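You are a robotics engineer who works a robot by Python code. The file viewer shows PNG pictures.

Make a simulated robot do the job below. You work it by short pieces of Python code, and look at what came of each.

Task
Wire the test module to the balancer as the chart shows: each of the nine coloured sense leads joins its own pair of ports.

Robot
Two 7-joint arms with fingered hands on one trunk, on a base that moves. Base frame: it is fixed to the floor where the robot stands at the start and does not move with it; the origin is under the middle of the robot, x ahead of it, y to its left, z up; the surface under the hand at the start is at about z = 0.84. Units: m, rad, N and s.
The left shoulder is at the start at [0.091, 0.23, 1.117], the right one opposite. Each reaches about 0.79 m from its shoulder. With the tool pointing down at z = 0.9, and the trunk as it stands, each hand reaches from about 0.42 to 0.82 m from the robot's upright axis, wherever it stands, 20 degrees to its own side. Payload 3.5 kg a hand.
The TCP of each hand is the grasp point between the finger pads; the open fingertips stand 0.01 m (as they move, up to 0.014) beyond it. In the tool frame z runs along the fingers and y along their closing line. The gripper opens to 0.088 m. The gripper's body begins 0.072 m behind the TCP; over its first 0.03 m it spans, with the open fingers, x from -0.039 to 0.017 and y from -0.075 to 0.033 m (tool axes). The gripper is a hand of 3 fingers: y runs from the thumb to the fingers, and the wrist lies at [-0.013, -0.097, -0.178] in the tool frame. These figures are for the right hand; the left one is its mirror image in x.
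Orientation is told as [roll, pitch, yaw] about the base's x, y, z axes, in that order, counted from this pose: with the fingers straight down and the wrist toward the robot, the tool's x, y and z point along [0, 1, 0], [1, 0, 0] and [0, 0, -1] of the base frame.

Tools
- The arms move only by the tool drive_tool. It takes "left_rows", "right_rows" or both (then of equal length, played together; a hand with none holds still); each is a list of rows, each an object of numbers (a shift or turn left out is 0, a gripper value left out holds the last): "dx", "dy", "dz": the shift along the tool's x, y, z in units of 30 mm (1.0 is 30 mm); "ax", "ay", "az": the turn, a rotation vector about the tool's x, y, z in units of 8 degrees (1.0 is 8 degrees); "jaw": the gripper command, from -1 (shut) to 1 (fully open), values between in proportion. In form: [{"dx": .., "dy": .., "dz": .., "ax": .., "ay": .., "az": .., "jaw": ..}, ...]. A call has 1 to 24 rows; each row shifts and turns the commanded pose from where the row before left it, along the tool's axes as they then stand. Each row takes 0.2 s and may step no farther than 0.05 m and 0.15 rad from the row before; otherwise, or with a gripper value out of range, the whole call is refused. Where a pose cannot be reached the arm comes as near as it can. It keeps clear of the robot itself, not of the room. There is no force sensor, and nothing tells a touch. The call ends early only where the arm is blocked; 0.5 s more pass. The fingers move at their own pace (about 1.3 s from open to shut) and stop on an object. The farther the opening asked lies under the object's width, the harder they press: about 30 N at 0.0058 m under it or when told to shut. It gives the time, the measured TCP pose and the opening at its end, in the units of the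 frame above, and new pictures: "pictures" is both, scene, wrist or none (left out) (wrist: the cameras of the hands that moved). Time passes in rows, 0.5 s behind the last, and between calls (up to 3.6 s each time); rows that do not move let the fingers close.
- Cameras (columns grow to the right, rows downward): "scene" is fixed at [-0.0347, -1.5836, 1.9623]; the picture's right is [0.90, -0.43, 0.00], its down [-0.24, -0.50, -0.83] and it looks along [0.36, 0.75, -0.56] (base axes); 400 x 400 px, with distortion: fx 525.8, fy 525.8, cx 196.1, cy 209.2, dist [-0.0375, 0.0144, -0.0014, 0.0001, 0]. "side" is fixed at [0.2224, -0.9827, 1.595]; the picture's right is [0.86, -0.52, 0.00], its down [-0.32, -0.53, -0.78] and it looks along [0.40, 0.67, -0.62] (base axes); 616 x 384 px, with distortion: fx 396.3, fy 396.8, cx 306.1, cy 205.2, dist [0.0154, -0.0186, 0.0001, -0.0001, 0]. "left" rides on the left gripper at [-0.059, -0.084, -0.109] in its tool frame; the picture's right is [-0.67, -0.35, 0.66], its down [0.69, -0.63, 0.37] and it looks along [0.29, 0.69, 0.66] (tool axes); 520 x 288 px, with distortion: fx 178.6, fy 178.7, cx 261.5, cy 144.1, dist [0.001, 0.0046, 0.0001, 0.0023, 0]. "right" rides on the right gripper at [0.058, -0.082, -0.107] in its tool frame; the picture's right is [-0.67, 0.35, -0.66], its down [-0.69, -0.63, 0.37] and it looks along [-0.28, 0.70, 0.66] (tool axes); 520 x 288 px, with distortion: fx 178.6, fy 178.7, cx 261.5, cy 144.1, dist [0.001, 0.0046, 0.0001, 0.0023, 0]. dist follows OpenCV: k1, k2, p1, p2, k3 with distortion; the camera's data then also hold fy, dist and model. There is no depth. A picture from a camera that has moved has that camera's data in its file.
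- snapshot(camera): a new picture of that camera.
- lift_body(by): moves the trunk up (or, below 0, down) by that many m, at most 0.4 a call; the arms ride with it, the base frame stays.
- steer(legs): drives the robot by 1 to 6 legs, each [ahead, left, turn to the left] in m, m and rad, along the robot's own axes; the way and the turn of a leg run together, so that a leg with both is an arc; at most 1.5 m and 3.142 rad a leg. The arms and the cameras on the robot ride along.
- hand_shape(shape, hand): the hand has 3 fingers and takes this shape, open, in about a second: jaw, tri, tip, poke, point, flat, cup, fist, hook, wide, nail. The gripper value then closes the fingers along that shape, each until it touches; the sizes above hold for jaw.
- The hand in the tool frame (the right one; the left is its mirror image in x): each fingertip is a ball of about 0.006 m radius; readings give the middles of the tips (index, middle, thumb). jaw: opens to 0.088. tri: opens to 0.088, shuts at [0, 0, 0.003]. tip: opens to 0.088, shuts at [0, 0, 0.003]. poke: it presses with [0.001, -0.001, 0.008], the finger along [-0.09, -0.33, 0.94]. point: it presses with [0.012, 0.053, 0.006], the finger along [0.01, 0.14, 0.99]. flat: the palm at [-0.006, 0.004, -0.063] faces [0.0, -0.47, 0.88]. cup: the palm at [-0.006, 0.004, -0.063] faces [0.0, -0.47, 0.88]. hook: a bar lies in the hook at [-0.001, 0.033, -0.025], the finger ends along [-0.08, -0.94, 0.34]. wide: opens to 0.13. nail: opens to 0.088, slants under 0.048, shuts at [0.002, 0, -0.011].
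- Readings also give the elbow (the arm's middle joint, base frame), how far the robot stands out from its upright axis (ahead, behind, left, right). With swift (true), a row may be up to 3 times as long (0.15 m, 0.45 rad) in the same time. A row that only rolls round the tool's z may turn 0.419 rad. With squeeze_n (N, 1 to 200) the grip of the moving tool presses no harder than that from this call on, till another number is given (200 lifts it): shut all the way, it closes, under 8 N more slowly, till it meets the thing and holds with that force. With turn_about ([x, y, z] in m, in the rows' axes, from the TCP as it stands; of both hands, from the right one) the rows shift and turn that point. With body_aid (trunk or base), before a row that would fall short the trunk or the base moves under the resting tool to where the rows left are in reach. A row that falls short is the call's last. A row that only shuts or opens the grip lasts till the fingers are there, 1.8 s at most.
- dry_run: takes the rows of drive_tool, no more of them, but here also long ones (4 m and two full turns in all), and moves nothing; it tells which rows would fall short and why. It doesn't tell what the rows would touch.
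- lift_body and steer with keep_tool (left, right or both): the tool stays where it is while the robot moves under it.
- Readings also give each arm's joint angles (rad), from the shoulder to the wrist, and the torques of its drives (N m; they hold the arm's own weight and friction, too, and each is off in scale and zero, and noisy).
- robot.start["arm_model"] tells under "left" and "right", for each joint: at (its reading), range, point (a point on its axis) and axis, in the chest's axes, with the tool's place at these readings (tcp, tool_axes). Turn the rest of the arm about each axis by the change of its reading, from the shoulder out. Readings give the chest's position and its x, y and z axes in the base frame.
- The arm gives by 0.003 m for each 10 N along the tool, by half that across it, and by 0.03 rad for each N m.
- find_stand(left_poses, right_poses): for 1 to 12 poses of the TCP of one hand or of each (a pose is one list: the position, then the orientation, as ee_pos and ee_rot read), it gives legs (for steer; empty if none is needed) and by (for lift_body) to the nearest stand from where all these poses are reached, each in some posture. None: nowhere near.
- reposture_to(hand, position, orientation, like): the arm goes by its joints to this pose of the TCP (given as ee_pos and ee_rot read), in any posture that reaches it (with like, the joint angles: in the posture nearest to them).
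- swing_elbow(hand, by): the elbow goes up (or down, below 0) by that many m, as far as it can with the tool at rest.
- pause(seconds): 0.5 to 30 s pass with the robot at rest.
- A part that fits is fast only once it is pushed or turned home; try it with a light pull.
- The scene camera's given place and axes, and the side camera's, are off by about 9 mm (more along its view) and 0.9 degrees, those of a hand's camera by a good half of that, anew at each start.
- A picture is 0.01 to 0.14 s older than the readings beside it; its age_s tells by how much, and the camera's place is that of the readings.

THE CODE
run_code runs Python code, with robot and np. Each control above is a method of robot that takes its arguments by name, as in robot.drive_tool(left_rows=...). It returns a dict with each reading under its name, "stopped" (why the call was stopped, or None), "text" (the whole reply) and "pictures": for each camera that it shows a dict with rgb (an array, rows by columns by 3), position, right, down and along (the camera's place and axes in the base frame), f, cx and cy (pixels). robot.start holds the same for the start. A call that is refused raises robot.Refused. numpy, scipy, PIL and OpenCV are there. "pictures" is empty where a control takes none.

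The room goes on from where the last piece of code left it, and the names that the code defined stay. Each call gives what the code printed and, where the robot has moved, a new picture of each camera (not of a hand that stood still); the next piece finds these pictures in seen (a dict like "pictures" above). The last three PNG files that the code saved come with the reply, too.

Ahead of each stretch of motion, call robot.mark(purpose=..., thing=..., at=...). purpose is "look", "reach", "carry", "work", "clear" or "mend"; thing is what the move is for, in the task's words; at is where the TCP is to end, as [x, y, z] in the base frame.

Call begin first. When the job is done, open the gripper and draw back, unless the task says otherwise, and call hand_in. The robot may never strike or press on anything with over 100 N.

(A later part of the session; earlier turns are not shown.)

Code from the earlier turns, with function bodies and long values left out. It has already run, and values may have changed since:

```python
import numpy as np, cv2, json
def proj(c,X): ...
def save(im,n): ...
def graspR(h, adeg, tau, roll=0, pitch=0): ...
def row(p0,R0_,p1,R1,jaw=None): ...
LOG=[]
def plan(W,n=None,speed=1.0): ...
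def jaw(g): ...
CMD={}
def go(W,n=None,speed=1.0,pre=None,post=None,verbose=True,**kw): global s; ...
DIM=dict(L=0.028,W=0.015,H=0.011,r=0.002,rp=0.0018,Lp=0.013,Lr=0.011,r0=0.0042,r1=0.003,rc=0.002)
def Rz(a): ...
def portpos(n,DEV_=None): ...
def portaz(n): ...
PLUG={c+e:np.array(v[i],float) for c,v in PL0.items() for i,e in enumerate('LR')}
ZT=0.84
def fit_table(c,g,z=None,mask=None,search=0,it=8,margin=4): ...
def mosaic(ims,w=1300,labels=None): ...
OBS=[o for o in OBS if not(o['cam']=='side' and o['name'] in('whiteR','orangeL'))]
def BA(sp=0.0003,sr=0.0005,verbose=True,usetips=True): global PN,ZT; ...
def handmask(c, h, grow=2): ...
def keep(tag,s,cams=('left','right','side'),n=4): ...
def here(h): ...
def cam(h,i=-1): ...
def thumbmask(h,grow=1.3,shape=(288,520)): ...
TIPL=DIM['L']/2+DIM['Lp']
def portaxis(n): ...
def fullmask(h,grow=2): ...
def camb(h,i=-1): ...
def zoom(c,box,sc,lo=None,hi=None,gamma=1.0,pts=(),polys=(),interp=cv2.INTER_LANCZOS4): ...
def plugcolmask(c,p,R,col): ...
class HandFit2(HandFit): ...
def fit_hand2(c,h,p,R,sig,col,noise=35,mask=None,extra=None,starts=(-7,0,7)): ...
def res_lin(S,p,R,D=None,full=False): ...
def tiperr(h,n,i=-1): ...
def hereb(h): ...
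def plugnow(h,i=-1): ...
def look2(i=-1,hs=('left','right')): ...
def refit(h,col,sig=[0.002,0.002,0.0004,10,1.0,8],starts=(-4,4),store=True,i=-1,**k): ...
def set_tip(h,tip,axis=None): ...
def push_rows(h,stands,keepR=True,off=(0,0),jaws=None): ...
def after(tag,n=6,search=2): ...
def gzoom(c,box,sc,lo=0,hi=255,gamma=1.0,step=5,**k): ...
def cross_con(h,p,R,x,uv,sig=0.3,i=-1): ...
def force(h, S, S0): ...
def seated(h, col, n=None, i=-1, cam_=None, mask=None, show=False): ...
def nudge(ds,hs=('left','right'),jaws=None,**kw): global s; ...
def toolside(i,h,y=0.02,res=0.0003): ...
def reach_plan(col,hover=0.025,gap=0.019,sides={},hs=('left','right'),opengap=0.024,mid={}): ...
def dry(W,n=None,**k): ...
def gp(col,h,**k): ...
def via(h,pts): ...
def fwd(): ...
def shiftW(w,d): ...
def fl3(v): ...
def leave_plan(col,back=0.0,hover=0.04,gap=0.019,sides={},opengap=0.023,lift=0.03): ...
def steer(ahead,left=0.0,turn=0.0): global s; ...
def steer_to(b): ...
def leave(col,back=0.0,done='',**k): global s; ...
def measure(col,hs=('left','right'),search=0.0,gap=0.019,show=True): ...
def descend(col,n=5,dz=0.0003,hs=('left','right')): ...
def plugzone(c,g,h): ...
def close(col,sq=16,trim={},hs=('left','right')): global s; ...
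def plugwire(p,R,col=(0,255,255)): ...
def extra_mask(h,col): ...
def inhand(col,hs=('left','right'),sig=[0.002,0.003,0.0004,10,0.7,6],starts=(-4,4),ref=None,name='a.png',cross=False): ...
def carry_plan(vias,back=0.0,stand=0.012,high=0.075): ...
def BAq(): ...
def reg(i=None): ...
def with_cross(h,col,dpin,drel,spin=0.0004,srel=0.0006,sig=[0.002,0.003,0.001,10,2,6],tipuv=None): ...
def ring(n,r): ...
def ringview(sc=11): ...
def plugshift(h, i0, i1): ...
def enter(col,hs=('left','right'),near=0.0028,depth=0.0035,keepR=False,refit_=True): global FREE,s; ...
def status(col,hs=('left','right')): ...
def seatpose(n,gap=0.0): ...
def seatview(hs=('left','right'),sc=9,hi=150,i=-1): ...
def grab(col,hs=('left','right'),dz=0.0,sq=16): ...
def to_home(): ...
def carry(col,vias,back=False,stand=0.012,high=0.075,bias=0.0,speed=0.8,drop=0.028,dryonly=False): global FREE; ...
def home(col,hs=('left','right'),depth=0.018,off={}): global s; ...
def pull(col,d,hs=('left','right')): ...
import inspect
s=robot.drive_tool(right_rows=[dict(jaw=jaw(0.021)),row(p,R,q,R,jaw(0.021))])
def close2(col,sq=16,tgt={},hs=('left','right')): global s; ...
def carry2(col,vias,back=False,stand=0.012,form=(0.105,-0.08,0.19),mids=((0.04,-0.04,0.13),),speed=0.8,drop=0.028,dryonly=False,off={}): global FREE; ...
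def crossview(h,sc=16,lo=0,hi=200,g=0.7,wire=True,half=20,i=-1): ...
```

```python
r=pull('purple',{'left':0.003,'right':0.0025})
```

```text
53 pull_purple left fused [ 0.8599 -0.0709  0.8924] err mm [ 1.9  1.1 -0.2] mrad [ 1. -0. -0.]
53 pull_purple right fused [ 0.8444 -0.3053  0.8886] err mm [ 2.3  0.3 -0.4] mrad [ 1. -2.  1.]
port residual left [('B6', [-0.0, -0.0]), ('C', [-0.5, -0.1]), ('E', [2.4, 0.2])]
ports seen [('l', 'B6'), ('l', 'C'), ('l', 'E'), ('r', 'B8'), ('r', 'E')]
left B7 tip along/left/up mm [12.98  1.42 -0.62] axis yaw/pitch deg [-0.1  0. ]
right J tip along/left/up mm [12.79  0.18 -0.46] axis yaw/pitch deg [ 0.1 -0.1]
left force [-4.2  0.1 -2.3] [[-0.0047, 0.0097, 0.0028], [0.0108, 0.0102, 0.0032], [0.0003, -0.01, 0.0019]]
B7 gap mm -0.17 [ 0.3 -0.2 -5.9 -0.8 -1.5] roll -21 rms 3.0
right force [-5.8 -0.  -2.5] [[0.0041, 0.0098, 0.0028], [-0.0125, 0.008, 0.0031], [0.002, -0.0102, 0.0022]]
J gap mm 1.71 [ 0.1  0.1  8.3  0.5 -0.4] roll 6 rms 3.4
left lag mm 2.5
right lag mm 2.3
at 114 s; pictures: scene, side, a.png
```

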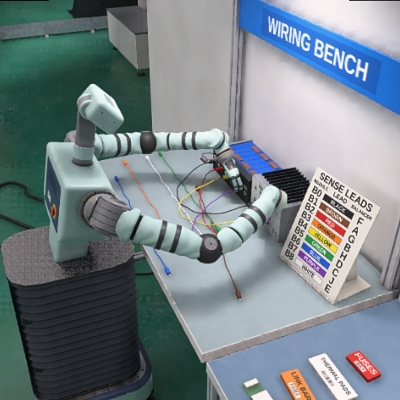

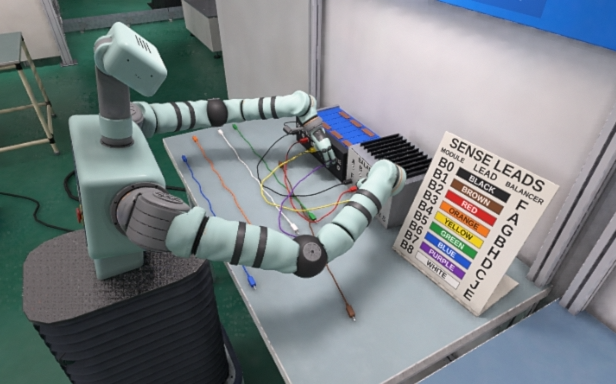

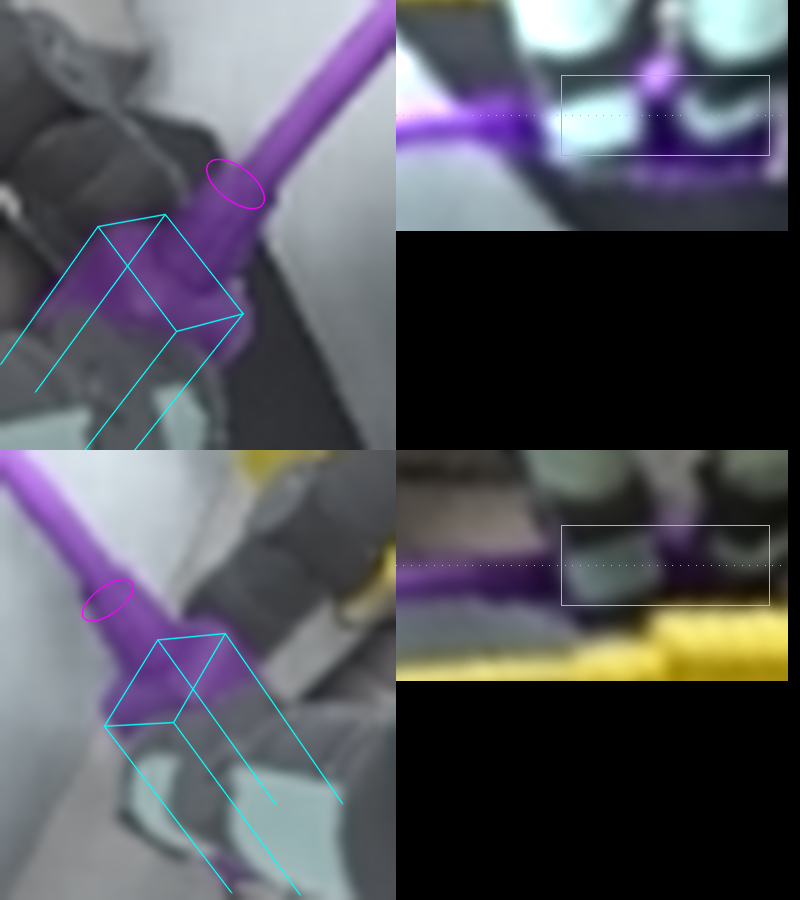

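```python
def planecut(c,n,x0=-0.06,x1=0.008,hz=0.014,res=0.0001,lo=0,hi=160,g=0.8,horiz=False):
    R=Rz(portaz(n));p=portpos(n);gx,gy=np.meshgrid(np.arange(x0,x1,res),np.arange(hz,-hz,-res));X=p+gx[...,None]*R[:,0]+gy[...,None]*R[:,1 if horiz else 2]
    uv=proj(c,X).astype(np.float32);I=cv2.remap(c['f32'],uv[...,0],uv[...,1],cv2.INTER_LANCZOS4);im=np.ascontiguousarray((np.clip((I-lo)/(hi-lo),0,1)**g*255).astype(np.uint8))
    for x in(0,-DIM['L'],-DIM['L']-0.012): im[::6,int((x-x0)/res)]=(0,255,255)
    im[int(hz/res),::10]=(0,255,255)
    return im
print(DIM,TIPL)
ims=[]
for i in(50,51,52,53): ims+=[planecut(camb('left',i),'J',res=0.00011),planecut(camb('right',i),'J',res=0.00011,hi=220)]
save(mosaic(ims),'a.png')
for i in(50,51,52,53):
    print(i,[ (k,PN.get((i,k))) for k in('left','right')])
    print([(o['cam'],o['name'],np.round(o['uv']-proj(cam(o['cam'],i),portpos(o['name'])),2)) for o in OBS if o['i']==i])
```

```text
{'L': 0.027, 'W': 0.0131, 'H': 0.0103, 'r': 0.002, 'rp': 0.0015, 'Lp': 0.0139, 'Lr': 0.0104, 'r0': 0.004, 'r1': 0.00285, 'rc': 0.00215} 0.0274
50 [('left', array([ 0.0004,  0.0006, -0.0004,  0.0005,  0.0007,  0.0014])), ('right', array([-0.0004,  0.0003, -0.0005, -0.0001,  0.0005,  0.0002]))]
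[('left', 'B6', array([-0.65, -1.14])), ('left', 'B', array([ 0.17, -0.57])), ('right', 'B8', array([ 0.32, -0.05])), ('right', 'E', array([ 0.5 , -0.87]))]
51 [('left', array([ 0.0002, -0.    , -0.0007,  0.0001,  0.0014,  0.0018])), ('right', array([ 0.0001,  0.0002, -0.0006, -0.0002,  0.0005,  0.0005]))]
[('left', 'B6', array([-0.36, -0.44])), ('left', 'B', array([0.54, 0.09])), ('left', 'C', array([0.45, 0.  ])), ('right', 'B8', array([0.09, 0.11])), ('right', 'E', array([-0.34, -0.69]))]
52 [('left', array([-0.0005,  0.0006,  0.0002,  0.0007,  0.0007,  0.0008])), ('right', array([ 0.0002,  0.0003, -0.0005, -0.0001, -0.0004, -0.0002]))]
[('left', 'B6', array([ 0.68, -0.79])), ('left', 'C', array([ 0.51, -0.67])), ('right', 'B8', array([-0.27, -0.04])), ('right', 'E', array([-0.52, -0.91]))]
53 [('left', array([-0.0003,  0.0003,  0.0002,  0.0013, -0.0005, -0.0002])), ('right', array([ 0.0003,  0.0002, -0.0005,  0.    ,  0.0005,  0.0006]))]
[('left', 'B6', array([ 0.42, -0.64])), ('left', 'C', array([ 0.54, -0.42])), ('left', 'E', array([-2.45, -0.74])), ('right', 'B8', array([0.02, 0.  ])), ('right', 'E', array([-0.62, -0.71]))]
at 114 s; pictures: a.png
```

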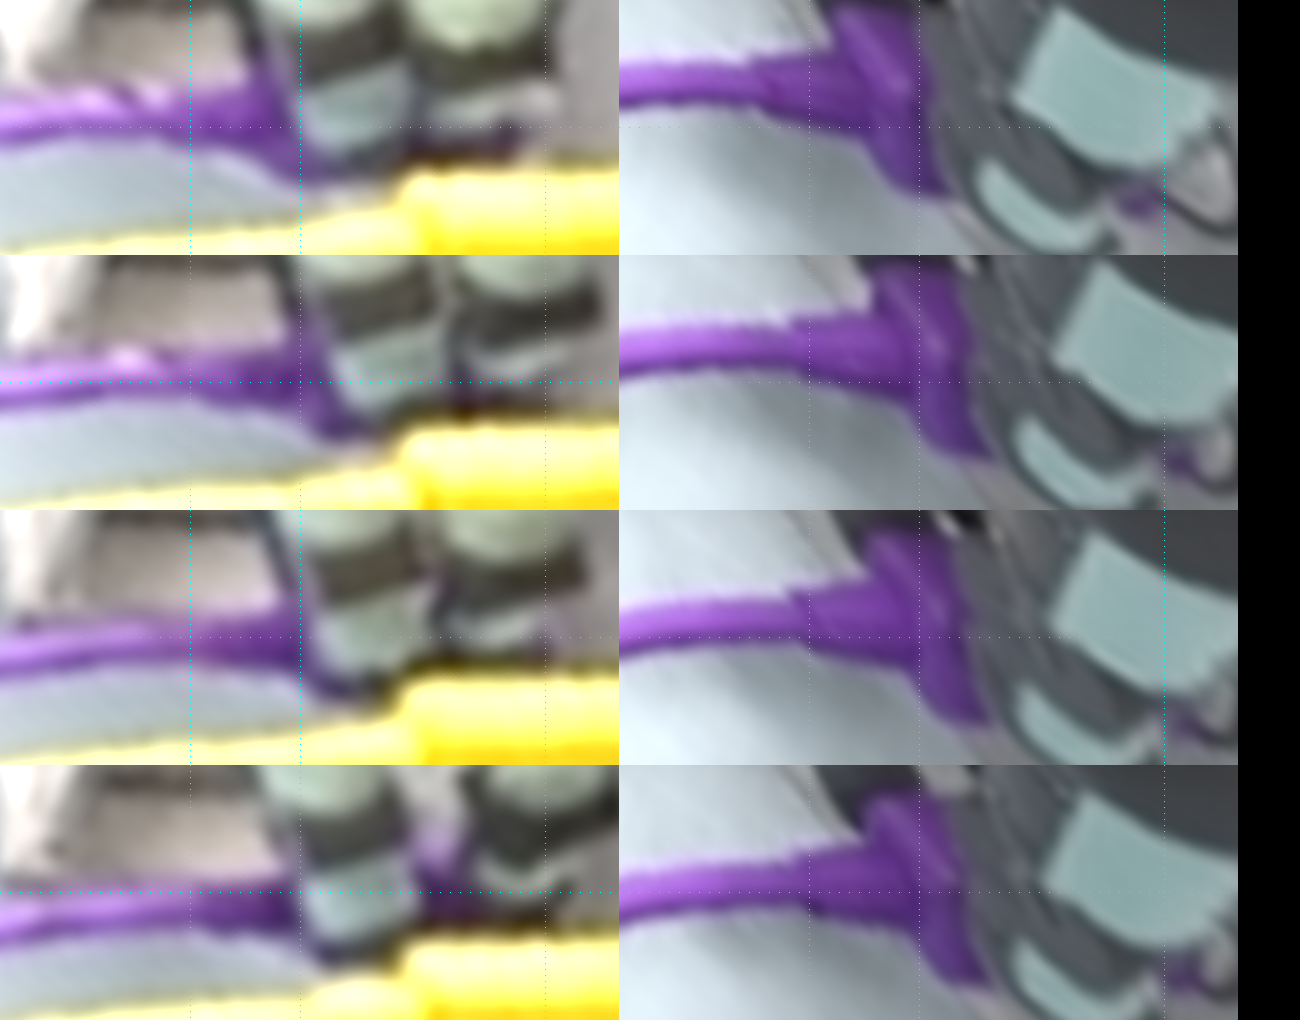

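```python
for i,f in[(12,10),(13,10),(14,10),(15,10),(27,25),(28,25),(30,25),(31,25),(39,37),(40,37),(50,48),(51,48),(53,48)]:
    print(i,LOG[i]['tag'],[force(h,LOG[i]['s'],LOG[f]['s']).round(1).tolist() for h in('left','right')])
ims=[]
for i,n in[(13,'G'),(15,'G'),(27,'F'),(31,'F'),(39,'H'),(40,'H')]: ims+=[planecut(camb('left',i),n,res=0.00011),planecut(camb('right',i),n,res=0.00011,hi=220)]
save(mosaic(ims)[:1400],'a.png')
```

```text
12 home_red [[5.9, -0.4, -1.1], [9.7, 1.1, -0.2]]
13 home2_red [[12.3, 1.0, 0.7], [12.4, -1.3, 2.8]]
14 pull_red [[-2.7, -1.5, -0.5], [1.4, 2.8, -2.8]]
15 pull2_red [[-4.4, -1.2, -1.0], [-0.3, 4.1, -4.0]]
27 home_black [[8.7, -2.0, -1.6], [16.7, 0.4, 1.2]]
28 firm_black [[5.4, -1.9, -1.1], [0.2, 2.6, -0.1]]
30 home2_black [[4.5, -1.5, 0.9], [11.3, 2.9, 0.5]]
31 pull_black [[-2.0, -1.0, -1.6], [-2.3, 5.5, -5.8]]
39 home_yellow [[8.4, -0.2, -2.5], [12.2, -1.6, -1.3]]
40 pull_yellow [[-0.2, -0.7, -3.1], [-0.4, 0.5, -4.7]]
50 home_purple [[14.7, 0.6, 0.4], [18.1, -2.2, 0.8]]
51 home2_purple [[14.6, 0.5, 0.5], [19.4, -0.9, 0.8]]
53 pull_purple [[-4.2, 0.1, -2.3], [-5.8, -0.0, -2.5]]
at 114 s; pictures: a.png
```

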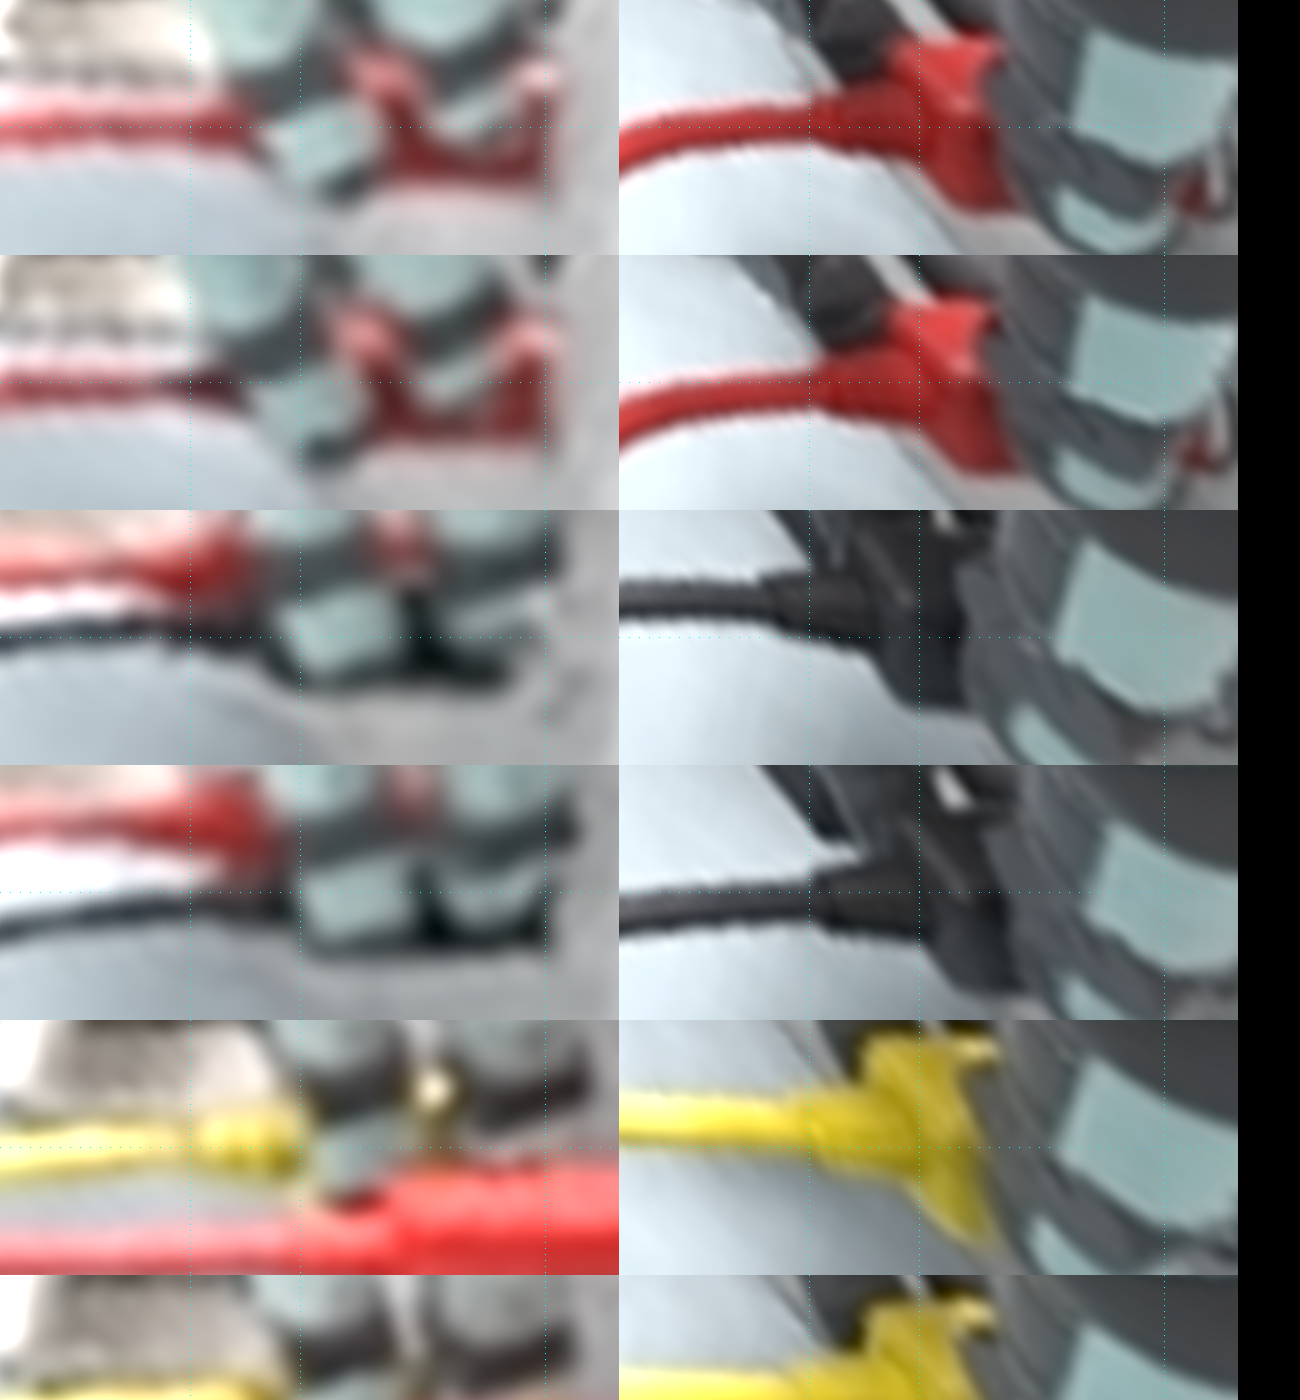

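```python
PLUG['greenL']=np.array([0.733,0.408,87.0])
SIDES={}
L=leave('green',0.0,'purple',gap=0.019,hover=0.045)
if L:
    measure('green',search=0.012,gap=0.019)
    save(mosaic([zoom(cam('right'),(130,0,400,230),4,0,230,0.8)]),'b.png')
```

```text
stopped None
54 hover_green left fused [0.7313 0.4044 0.896 ] err mm [-1.5  1.4 -1.2] mrad [-6. -1. -6.]
54 hover_green right fused [ 0.695  -0.2293  0.8967] err mm [-3.1  0.  -0.5] mrad [-1. -2.  3.]
greenL [ 0.7324  0.4079 86.0622] was [ 0.733  0.408 87.   ] rms 3.8
greenR [  0.6988  -0.2351 -95.3096] was [  0.698   -0.2343 -90.762 ] rms 7.8
at 120 s; pictures: scene, right, left, side, a.png, b.png
```

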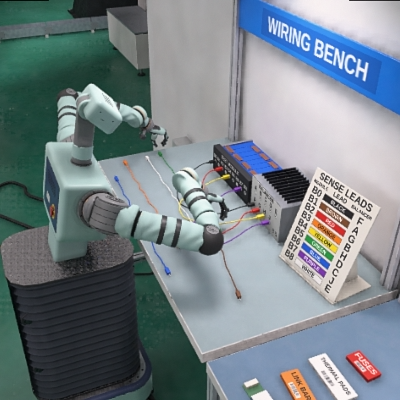

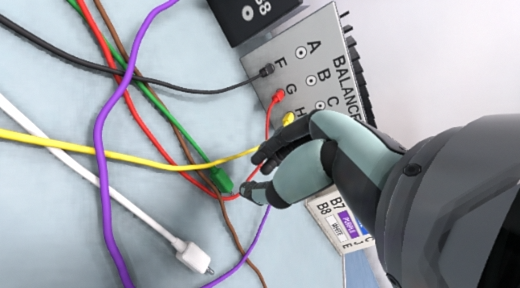

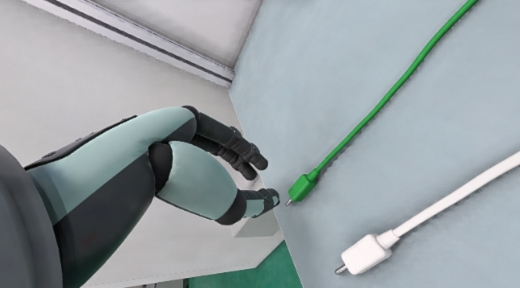

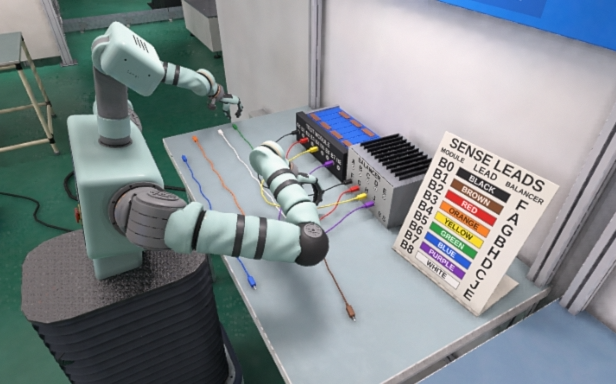

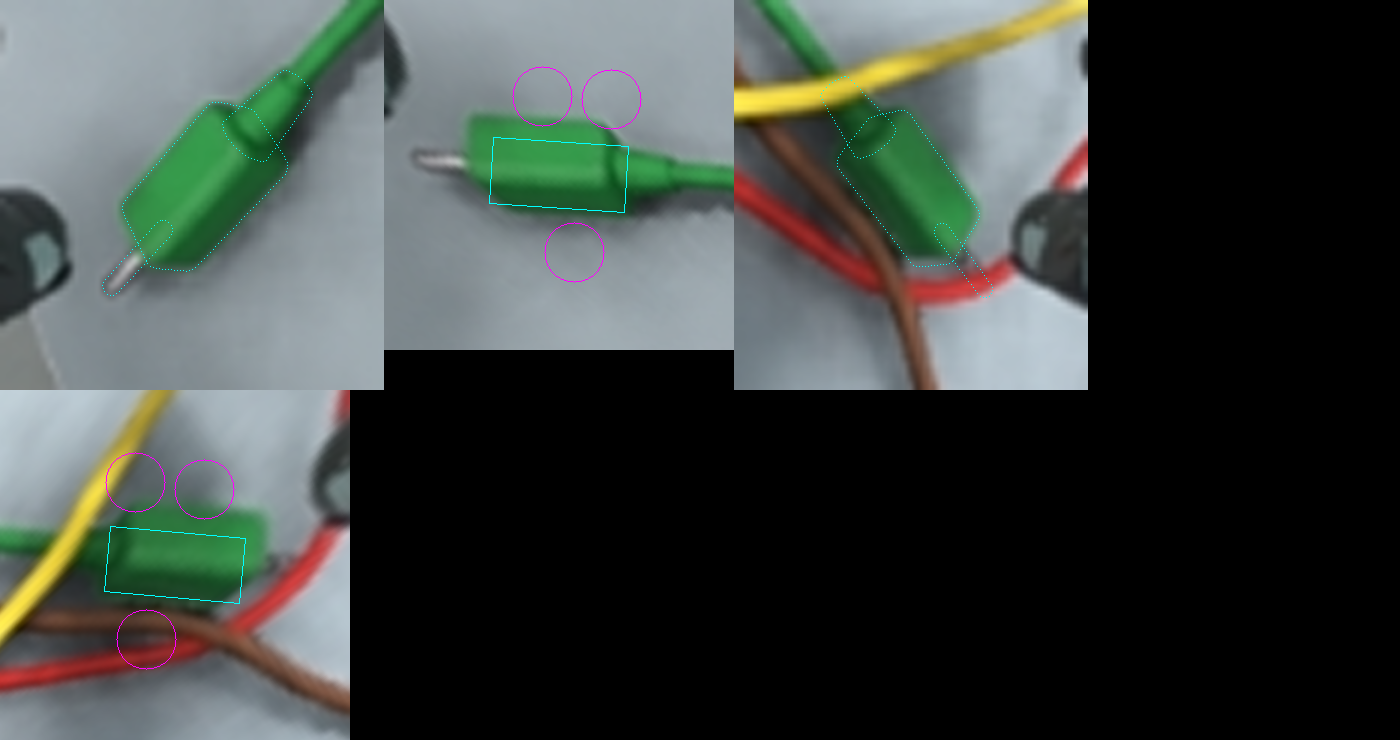

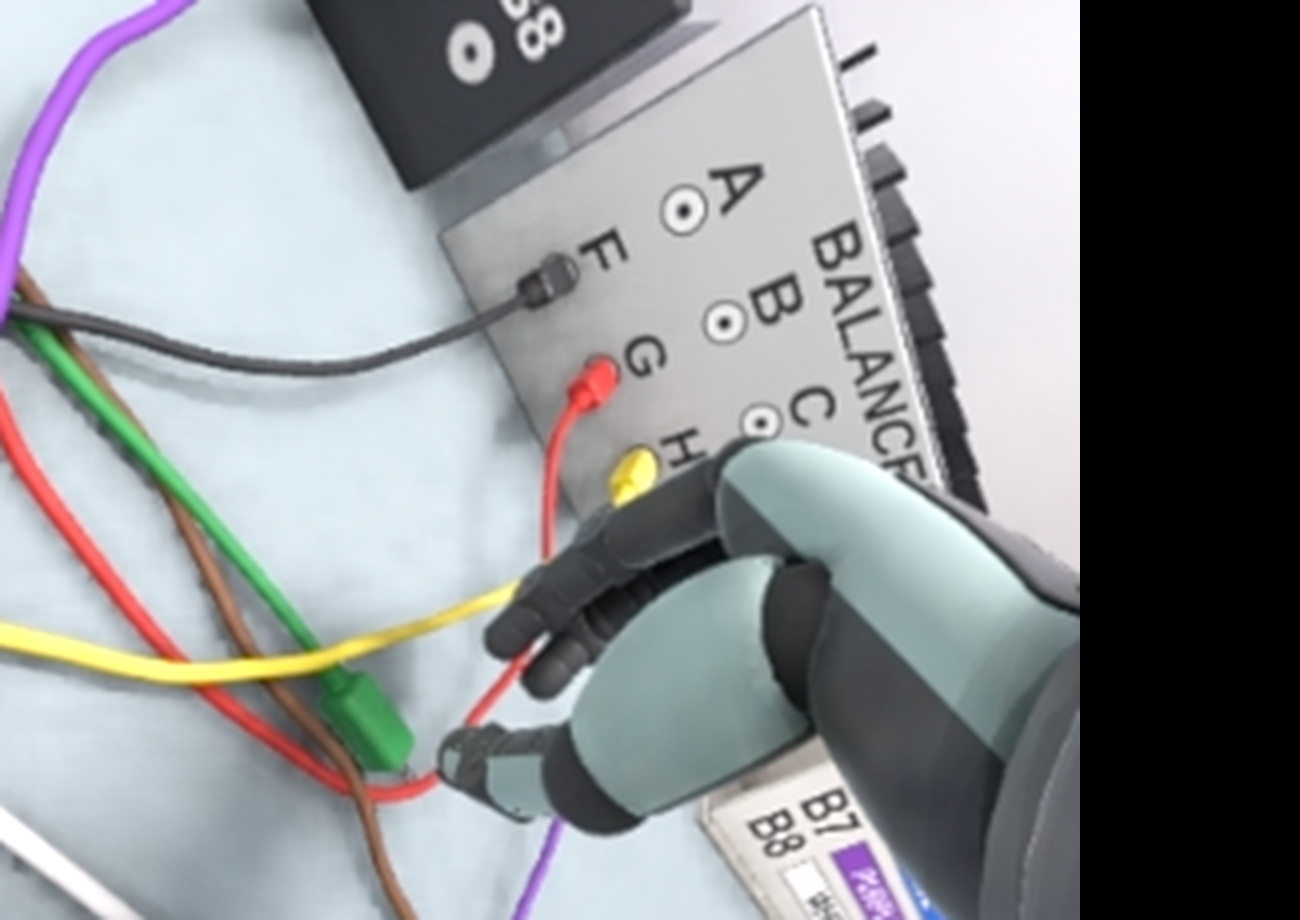

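```python
def pv(c,g,z,half=0.045,res=0.00021,lo=0,hi=230):
    gx,gy=np.meshgrid(np.arange(half,-half,-res),np.arange(half,-half,-res));X=np.stack([g[0]+gy,g[1]+gx,np.full_like(gx,z)],-1)
    uv=proj(c,X).astype(np.float32);I=cv2.remap(c['f32'],uv[...,0],uv[...,1],cv2.INTER_LANCZOS4);im=np.ascontiguousarray((np.clip((I-lo)/(hi-lo),0,1)**0.8*255).astype(np.uint8))
    for k in np.arange(-0.04,0.041,0.01):
        r=int((half-k)/res);im[r,::5]=(0,255,255) if abs(k)>1e-6 else (255,0,255);im[::5,r]=(0,255,255) if abs(k)>1e-6 else (255,0,255)
    return im
g=PLUG['greenR'];ims=[]
for z in(0.002,0.006,0.014):
    for c in(cam('right',54),cam('right',47),cam('right',45)): ims.append(pv(c,g,ZT+z))
save(mosaic(ims,w=1300),'a.png')
for c in(cam('right',54),cam('right',47),cam('right',45)): print(np.round(np.array(c['position'])-[g[0],g[1],ZT],3))
```

```text
[-0.102  0.096  0.146]
[ 0.022 -0.156  0.137]
[-0.213 -0.013  0.103]
at 120 s; pictures: a.png
```

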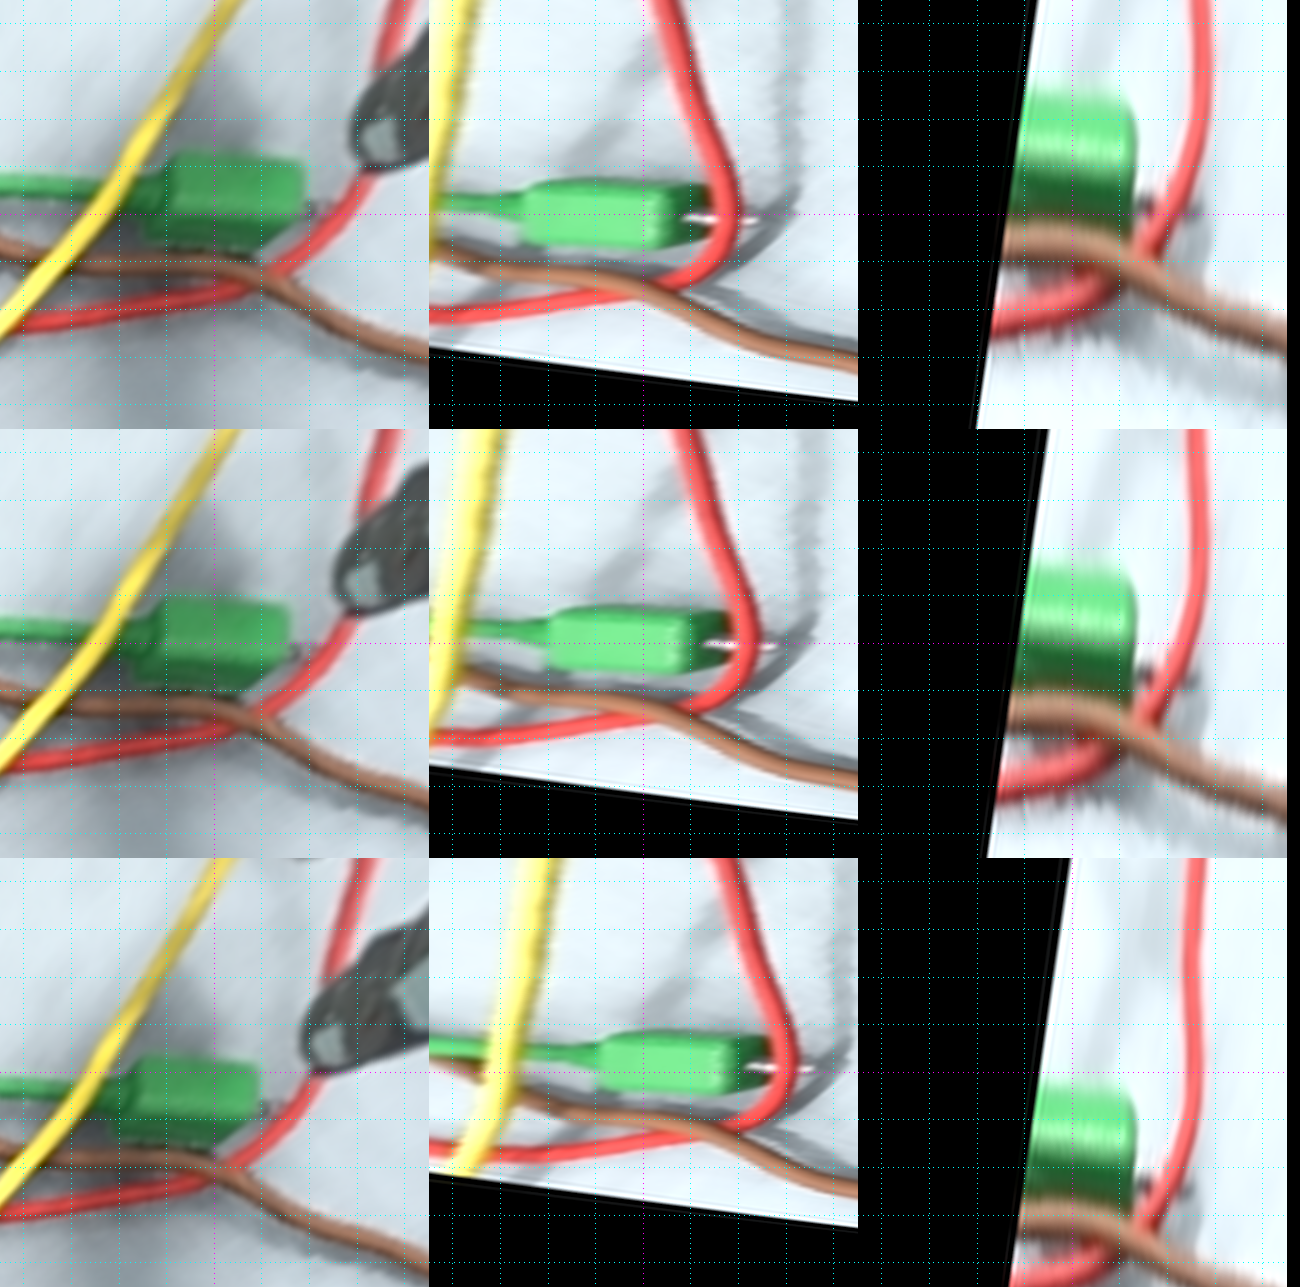

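```python
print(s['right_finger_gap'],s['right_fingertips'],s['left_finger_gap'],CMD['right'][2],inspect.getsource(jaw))
for tau in(10,):
  for n in 'ABCDE':
    R=graspR('right',portaz(n),tau,4);p=portpos(n)-portaxis(n)*0.012+[0,0,0.005]
    p0,R0_,j=here('right');W={'right':[(p0,R0_,j),(p-portaxis(n)*0.05+[0,0,0.04],R,j),(p,R,j)]}
    rows,_=plan(W,n=24);t=robot.dry_run(**rows)['text'];print(tau,n,t[:200])
c=cam('right',54)
# top edge of balancer
print([ (n,portpos(n).round(4)) for n in 'ABCDE'])
save(planecut(cam('left',53),'C',x0=-0.06,x1=0.05,hz=0.08,res=0.0002,hi=220),'a.png')
```

```text
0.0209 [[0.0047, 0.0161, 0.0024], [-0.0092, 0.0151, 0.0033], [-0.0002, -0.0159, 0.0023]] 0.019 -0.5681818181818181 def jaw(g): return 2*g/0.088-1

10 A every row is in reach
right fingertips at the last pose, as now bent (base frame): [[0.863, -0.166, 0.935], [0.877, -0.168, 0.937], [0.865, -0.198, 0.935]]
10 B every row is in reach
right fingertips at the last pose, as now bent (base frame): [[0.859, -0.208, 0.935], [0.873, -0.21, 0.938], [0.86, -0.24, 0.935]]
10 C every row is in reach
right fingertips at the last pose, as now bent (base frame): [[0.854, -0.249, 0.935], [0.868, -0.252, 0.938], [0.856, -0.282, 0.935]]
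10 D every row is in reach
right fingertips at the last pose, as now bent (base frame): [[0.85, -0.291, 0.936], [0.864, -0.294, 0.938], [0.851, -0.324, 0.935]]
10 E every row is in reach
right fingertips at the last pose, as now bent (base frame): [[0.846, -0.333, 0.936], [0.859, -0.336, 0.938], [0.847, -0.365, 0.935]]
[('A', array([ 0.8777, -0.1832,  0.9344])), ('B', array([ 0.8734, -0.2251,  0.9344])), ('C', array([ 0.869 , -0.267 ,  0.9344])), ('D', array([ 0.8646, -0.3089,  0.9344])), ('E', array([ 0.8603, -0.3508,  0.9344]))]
at 120 s; pictures: scene, side, a.png
```

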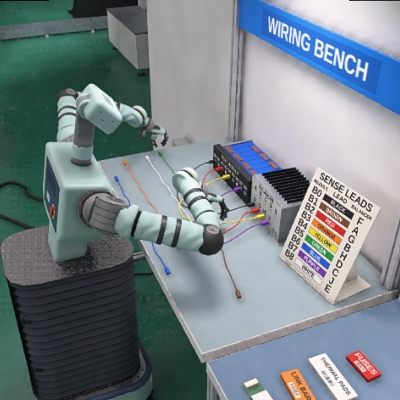

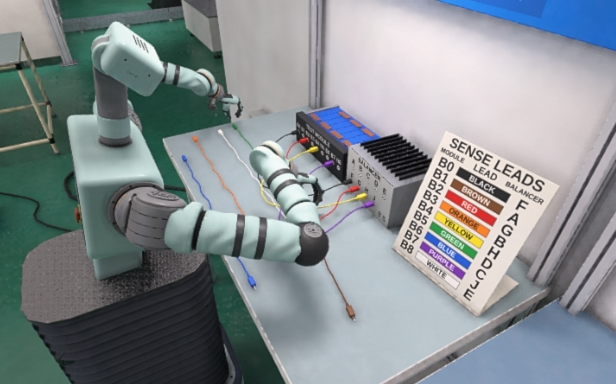

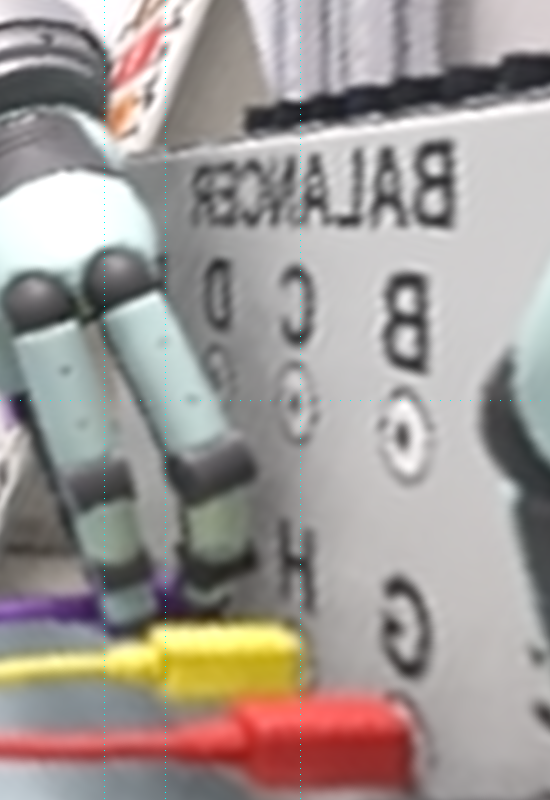

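```python
def check_down(col,hs=('left','right'),search=0.0):
    L=LOG[-1];ims=[]
    for h in hs:
        p,R=L['tool'][h];n_=col+('L' if h=='left' else 'R');c=cam(h)
        g,F,e=fit_table(c,PLUG[n_],mask=handmask(c,h),margin=4,search=search)
        print(h,'tips above bench',(((p+np.array(s[h+'_fingertips'])@R.T)[:,2]-0.006-ZT)*1000).round(1),s[h+'_fingertips'],'plug',g,'rms %.1f'%e,'TCP in plug frame mm',(Rz(g[2]).T@(p-np.r_[g[:2],ZT])*1000).round(1),'F',force(h,s,LOG[-2]['s']).round(0))
        ims.append(zoom(c,(232,140,302,210) if h=='left' else (218,140,288,210),9,0,200,0.8,polys=plugwire(np.r_[g[:2],ZT+0.0052],Rz(g[2]))));GFIT[h]=g
    save(mosaic(ims),'a.png')
GFIT={}
PLUG['greenR']=np.array([0.6984,-0.2347,-92.5])
W={}
p,R=gp('green','left',dz=0.0004);p0,R0_,j=here('left');W['left']=[(p0,R0_,j),(p+[0,0,0.015],R,j),(p,R,j)]
p,R=gp('green','right',dz=0.0009);p0,R0_,j=here('right');lat=R[:,1]*[1,1,0];lat/=np.linalg.norm(lat)
pa=p+lat*0.0026+[0,0,0.0036]
W['right']=[(p0,R0_,j),(pa+[0,0,0.015],R,j),(pa,R,j)]
pb=p+lat*0.009+[0,0,0.0034];pc_=p+lat*0.0125+[0,0,0.0018];pd=p+lat*0.0145
post={'left':[dict(jaw=W['left'][0][2])]*3,'right':[row(pa,R,pb,R,j),row(pb,R,pc_,R,j),row(pc_,R,pd,R,j)]}
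robot.mark(purpose='reach',thing='green sense lead',at=fl3(W['left'][-1][0]))
go(W,n=5,post=post,verbose=False);CMD['right']=(pd,R,j)
PLUG['greenR'][:2]+=lat[:2]*0.011
L=keep('down_green',s);check_down('green')
```

```text
55 down_green left fused [0.731  0.4022 0.8527] err mm [-1.1 -0.7  0.2] mrad [5. 2. 3.]
55 down_green right fused [ 0.7131 -0.2297  0.8541] err mm [-0.   0.6  1. ] mrad [-4.  4. -1.]
left tips above bench [0.5 5.1 1.8] [[-0.0044, 0.015, 0.0037], [0.0087, 0.0152, 0.0025], [0.0, -0.0158, 0.0014]] plug [ 0.7354  0.4056 81.0513] rms 3.5 TCP in plug frame mm [-4.1  3.8 10.2] F [-2. -0.  2.]
right tips above bench [2.4 5.8 1.4] [[0.0048, 0.015, 0.003], [-0.0092, 0.0151, 0.0033], [-0.0005, -0.019, 0.0032]] plug [  0.7081  -0.2333 -87.0398] rms 5.2 TCP in plug frame mm [-3.4  5.2 11.6] F [ 2. -0. -3.]
at 122 s; pictures: scene, right, left, side, a.png
```

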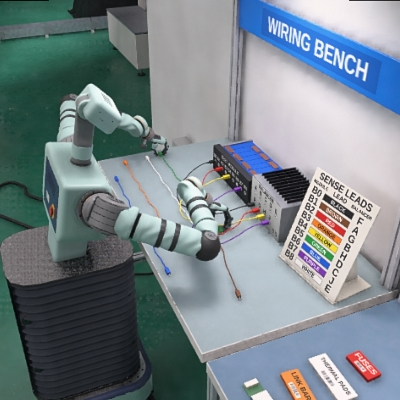

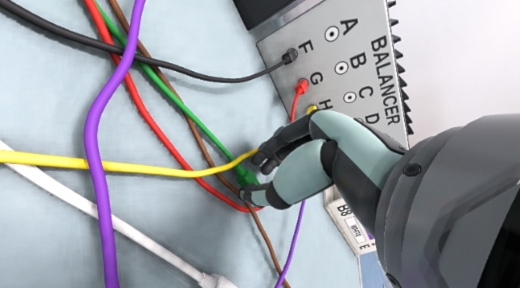

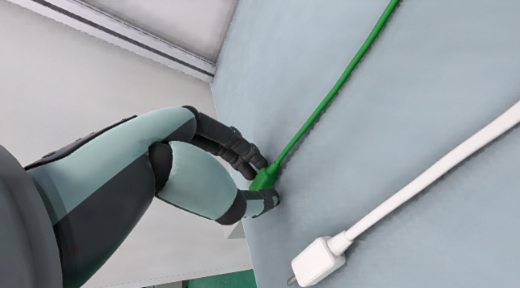

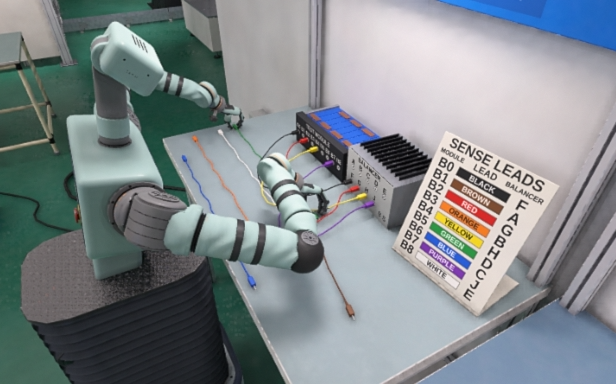

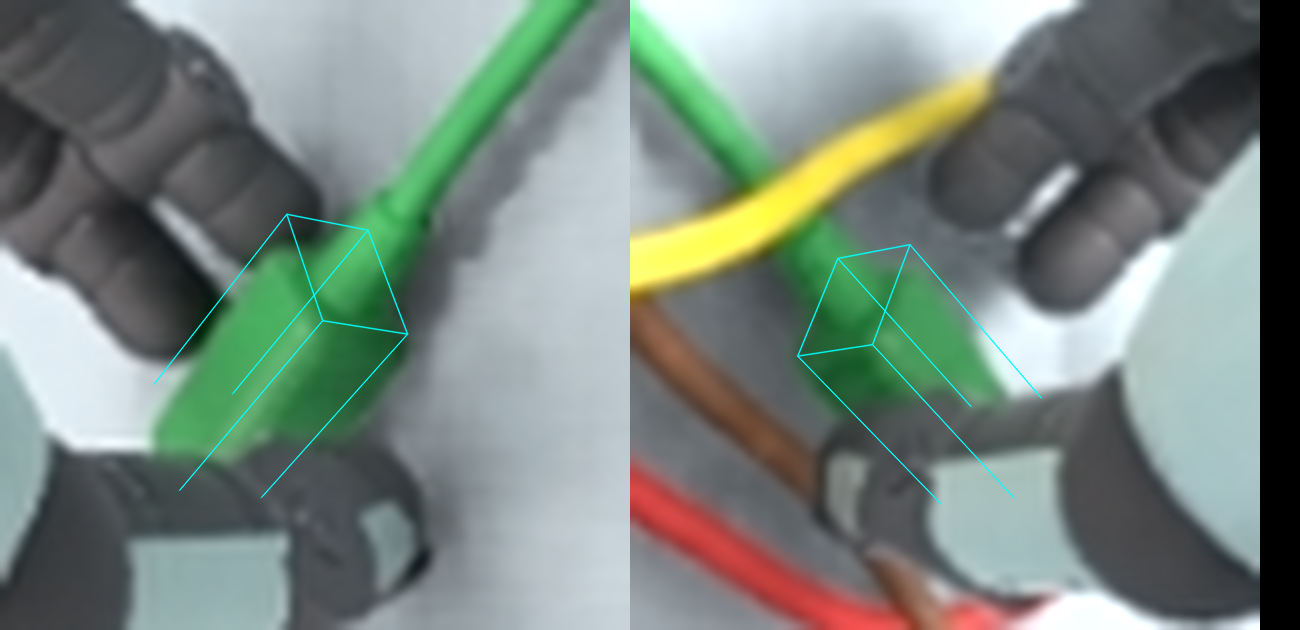

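```python
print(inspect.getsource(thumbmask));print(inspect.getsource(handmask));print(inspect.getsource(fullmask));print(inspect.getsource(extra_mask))
g=np.array([0.6984,-0.2347,-92.5])
save(mosaic([pv(cam('right',i),g,ZT+0.004,half=0.04,res=0.000125,hi=200) for i in(54,55)],w=1300),'a.png')
save(zoom(cam('right'),(190,130,300,240),11,0,200,0.8),'b.png')
print(CMD['right'][0],s['right_ee_pos'])
```

```text
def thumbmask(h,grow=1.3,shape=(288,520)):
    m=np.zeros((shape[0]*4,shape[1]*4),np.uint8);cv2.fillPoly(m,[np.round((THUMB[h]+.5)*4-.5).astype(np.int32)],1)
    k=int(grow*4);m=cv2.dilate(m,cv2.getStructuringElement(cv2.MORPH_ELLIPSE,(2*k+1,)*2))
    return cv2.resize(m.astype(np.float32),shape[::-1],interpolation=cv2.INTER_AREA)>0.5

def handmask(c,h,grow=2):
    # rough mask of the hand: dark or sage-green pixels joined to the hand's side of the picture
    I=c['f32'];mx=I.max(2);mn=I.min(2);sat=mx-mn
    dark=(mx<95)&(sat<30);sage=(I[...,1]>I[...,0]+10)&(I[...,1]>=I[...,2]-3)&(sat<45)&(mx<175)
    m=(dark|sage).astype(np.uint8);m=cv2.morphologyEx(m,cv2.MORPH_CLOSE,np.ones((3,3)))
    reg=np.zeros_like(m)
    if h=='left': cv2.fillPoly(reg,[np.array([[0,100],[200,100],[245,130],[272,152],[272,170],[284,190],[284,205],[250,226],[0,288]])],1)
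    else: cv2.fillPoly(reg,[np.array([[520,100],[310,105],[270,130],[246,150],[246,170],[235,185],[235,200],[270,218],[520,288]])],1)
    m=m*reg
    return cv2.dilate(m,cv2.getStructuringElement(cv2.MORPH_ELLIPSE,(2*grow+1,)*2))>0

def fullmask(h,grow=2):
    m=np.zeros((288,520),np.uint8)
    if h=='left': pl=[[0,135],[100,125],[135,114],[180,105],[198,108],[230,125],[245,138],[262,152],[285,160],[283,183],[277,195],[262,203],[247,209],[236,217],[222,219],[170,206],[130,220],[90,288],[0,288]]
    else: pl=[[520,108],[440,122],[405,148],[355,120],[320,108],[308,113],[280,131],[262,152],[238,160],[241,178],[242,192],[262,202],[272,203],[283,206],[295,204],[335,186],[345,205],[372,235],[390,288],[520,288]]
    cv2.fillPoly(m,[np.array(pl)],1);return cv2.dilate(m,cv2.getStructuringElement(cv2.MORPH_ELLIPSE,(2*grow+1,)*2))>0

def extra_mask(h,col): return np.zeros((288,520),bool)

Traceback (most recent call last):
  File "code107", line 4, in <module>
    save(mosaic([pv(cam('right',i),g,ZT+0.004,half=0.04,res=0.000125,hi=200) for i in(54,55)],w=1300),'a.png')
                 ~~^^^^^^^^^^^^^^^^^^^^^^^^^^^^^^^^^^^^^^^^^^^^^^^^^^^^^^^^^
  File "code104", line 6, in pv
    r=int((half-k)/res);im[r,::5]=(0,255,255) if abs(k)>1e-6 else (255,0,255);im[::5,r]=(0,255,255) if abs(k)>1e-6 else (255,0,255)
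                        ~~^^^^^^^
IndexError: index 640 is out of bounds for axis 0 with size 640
at 122 s; pictures: none, as the robot has not moved
```

```python
g=np.array([0.6984,-0.2347,-92.5])
save(mosaic([pv(cam('right',i),g,ZT+0.004,half=0.042,res=0.00013,hi=200) for i in(54,55)],w=1300),'a.png')
save(zoom(cam('right'),(190,130,300,240),11,0,200,0.8),'b.png')
print(CMD['right'][0],s['right_ee_pos'])
```

```text
[ 0.7131 -0.2303  0.8531] [0.7131, -0.2302, 0.8546]
at 122 s; pictures: a.png, b.png
```

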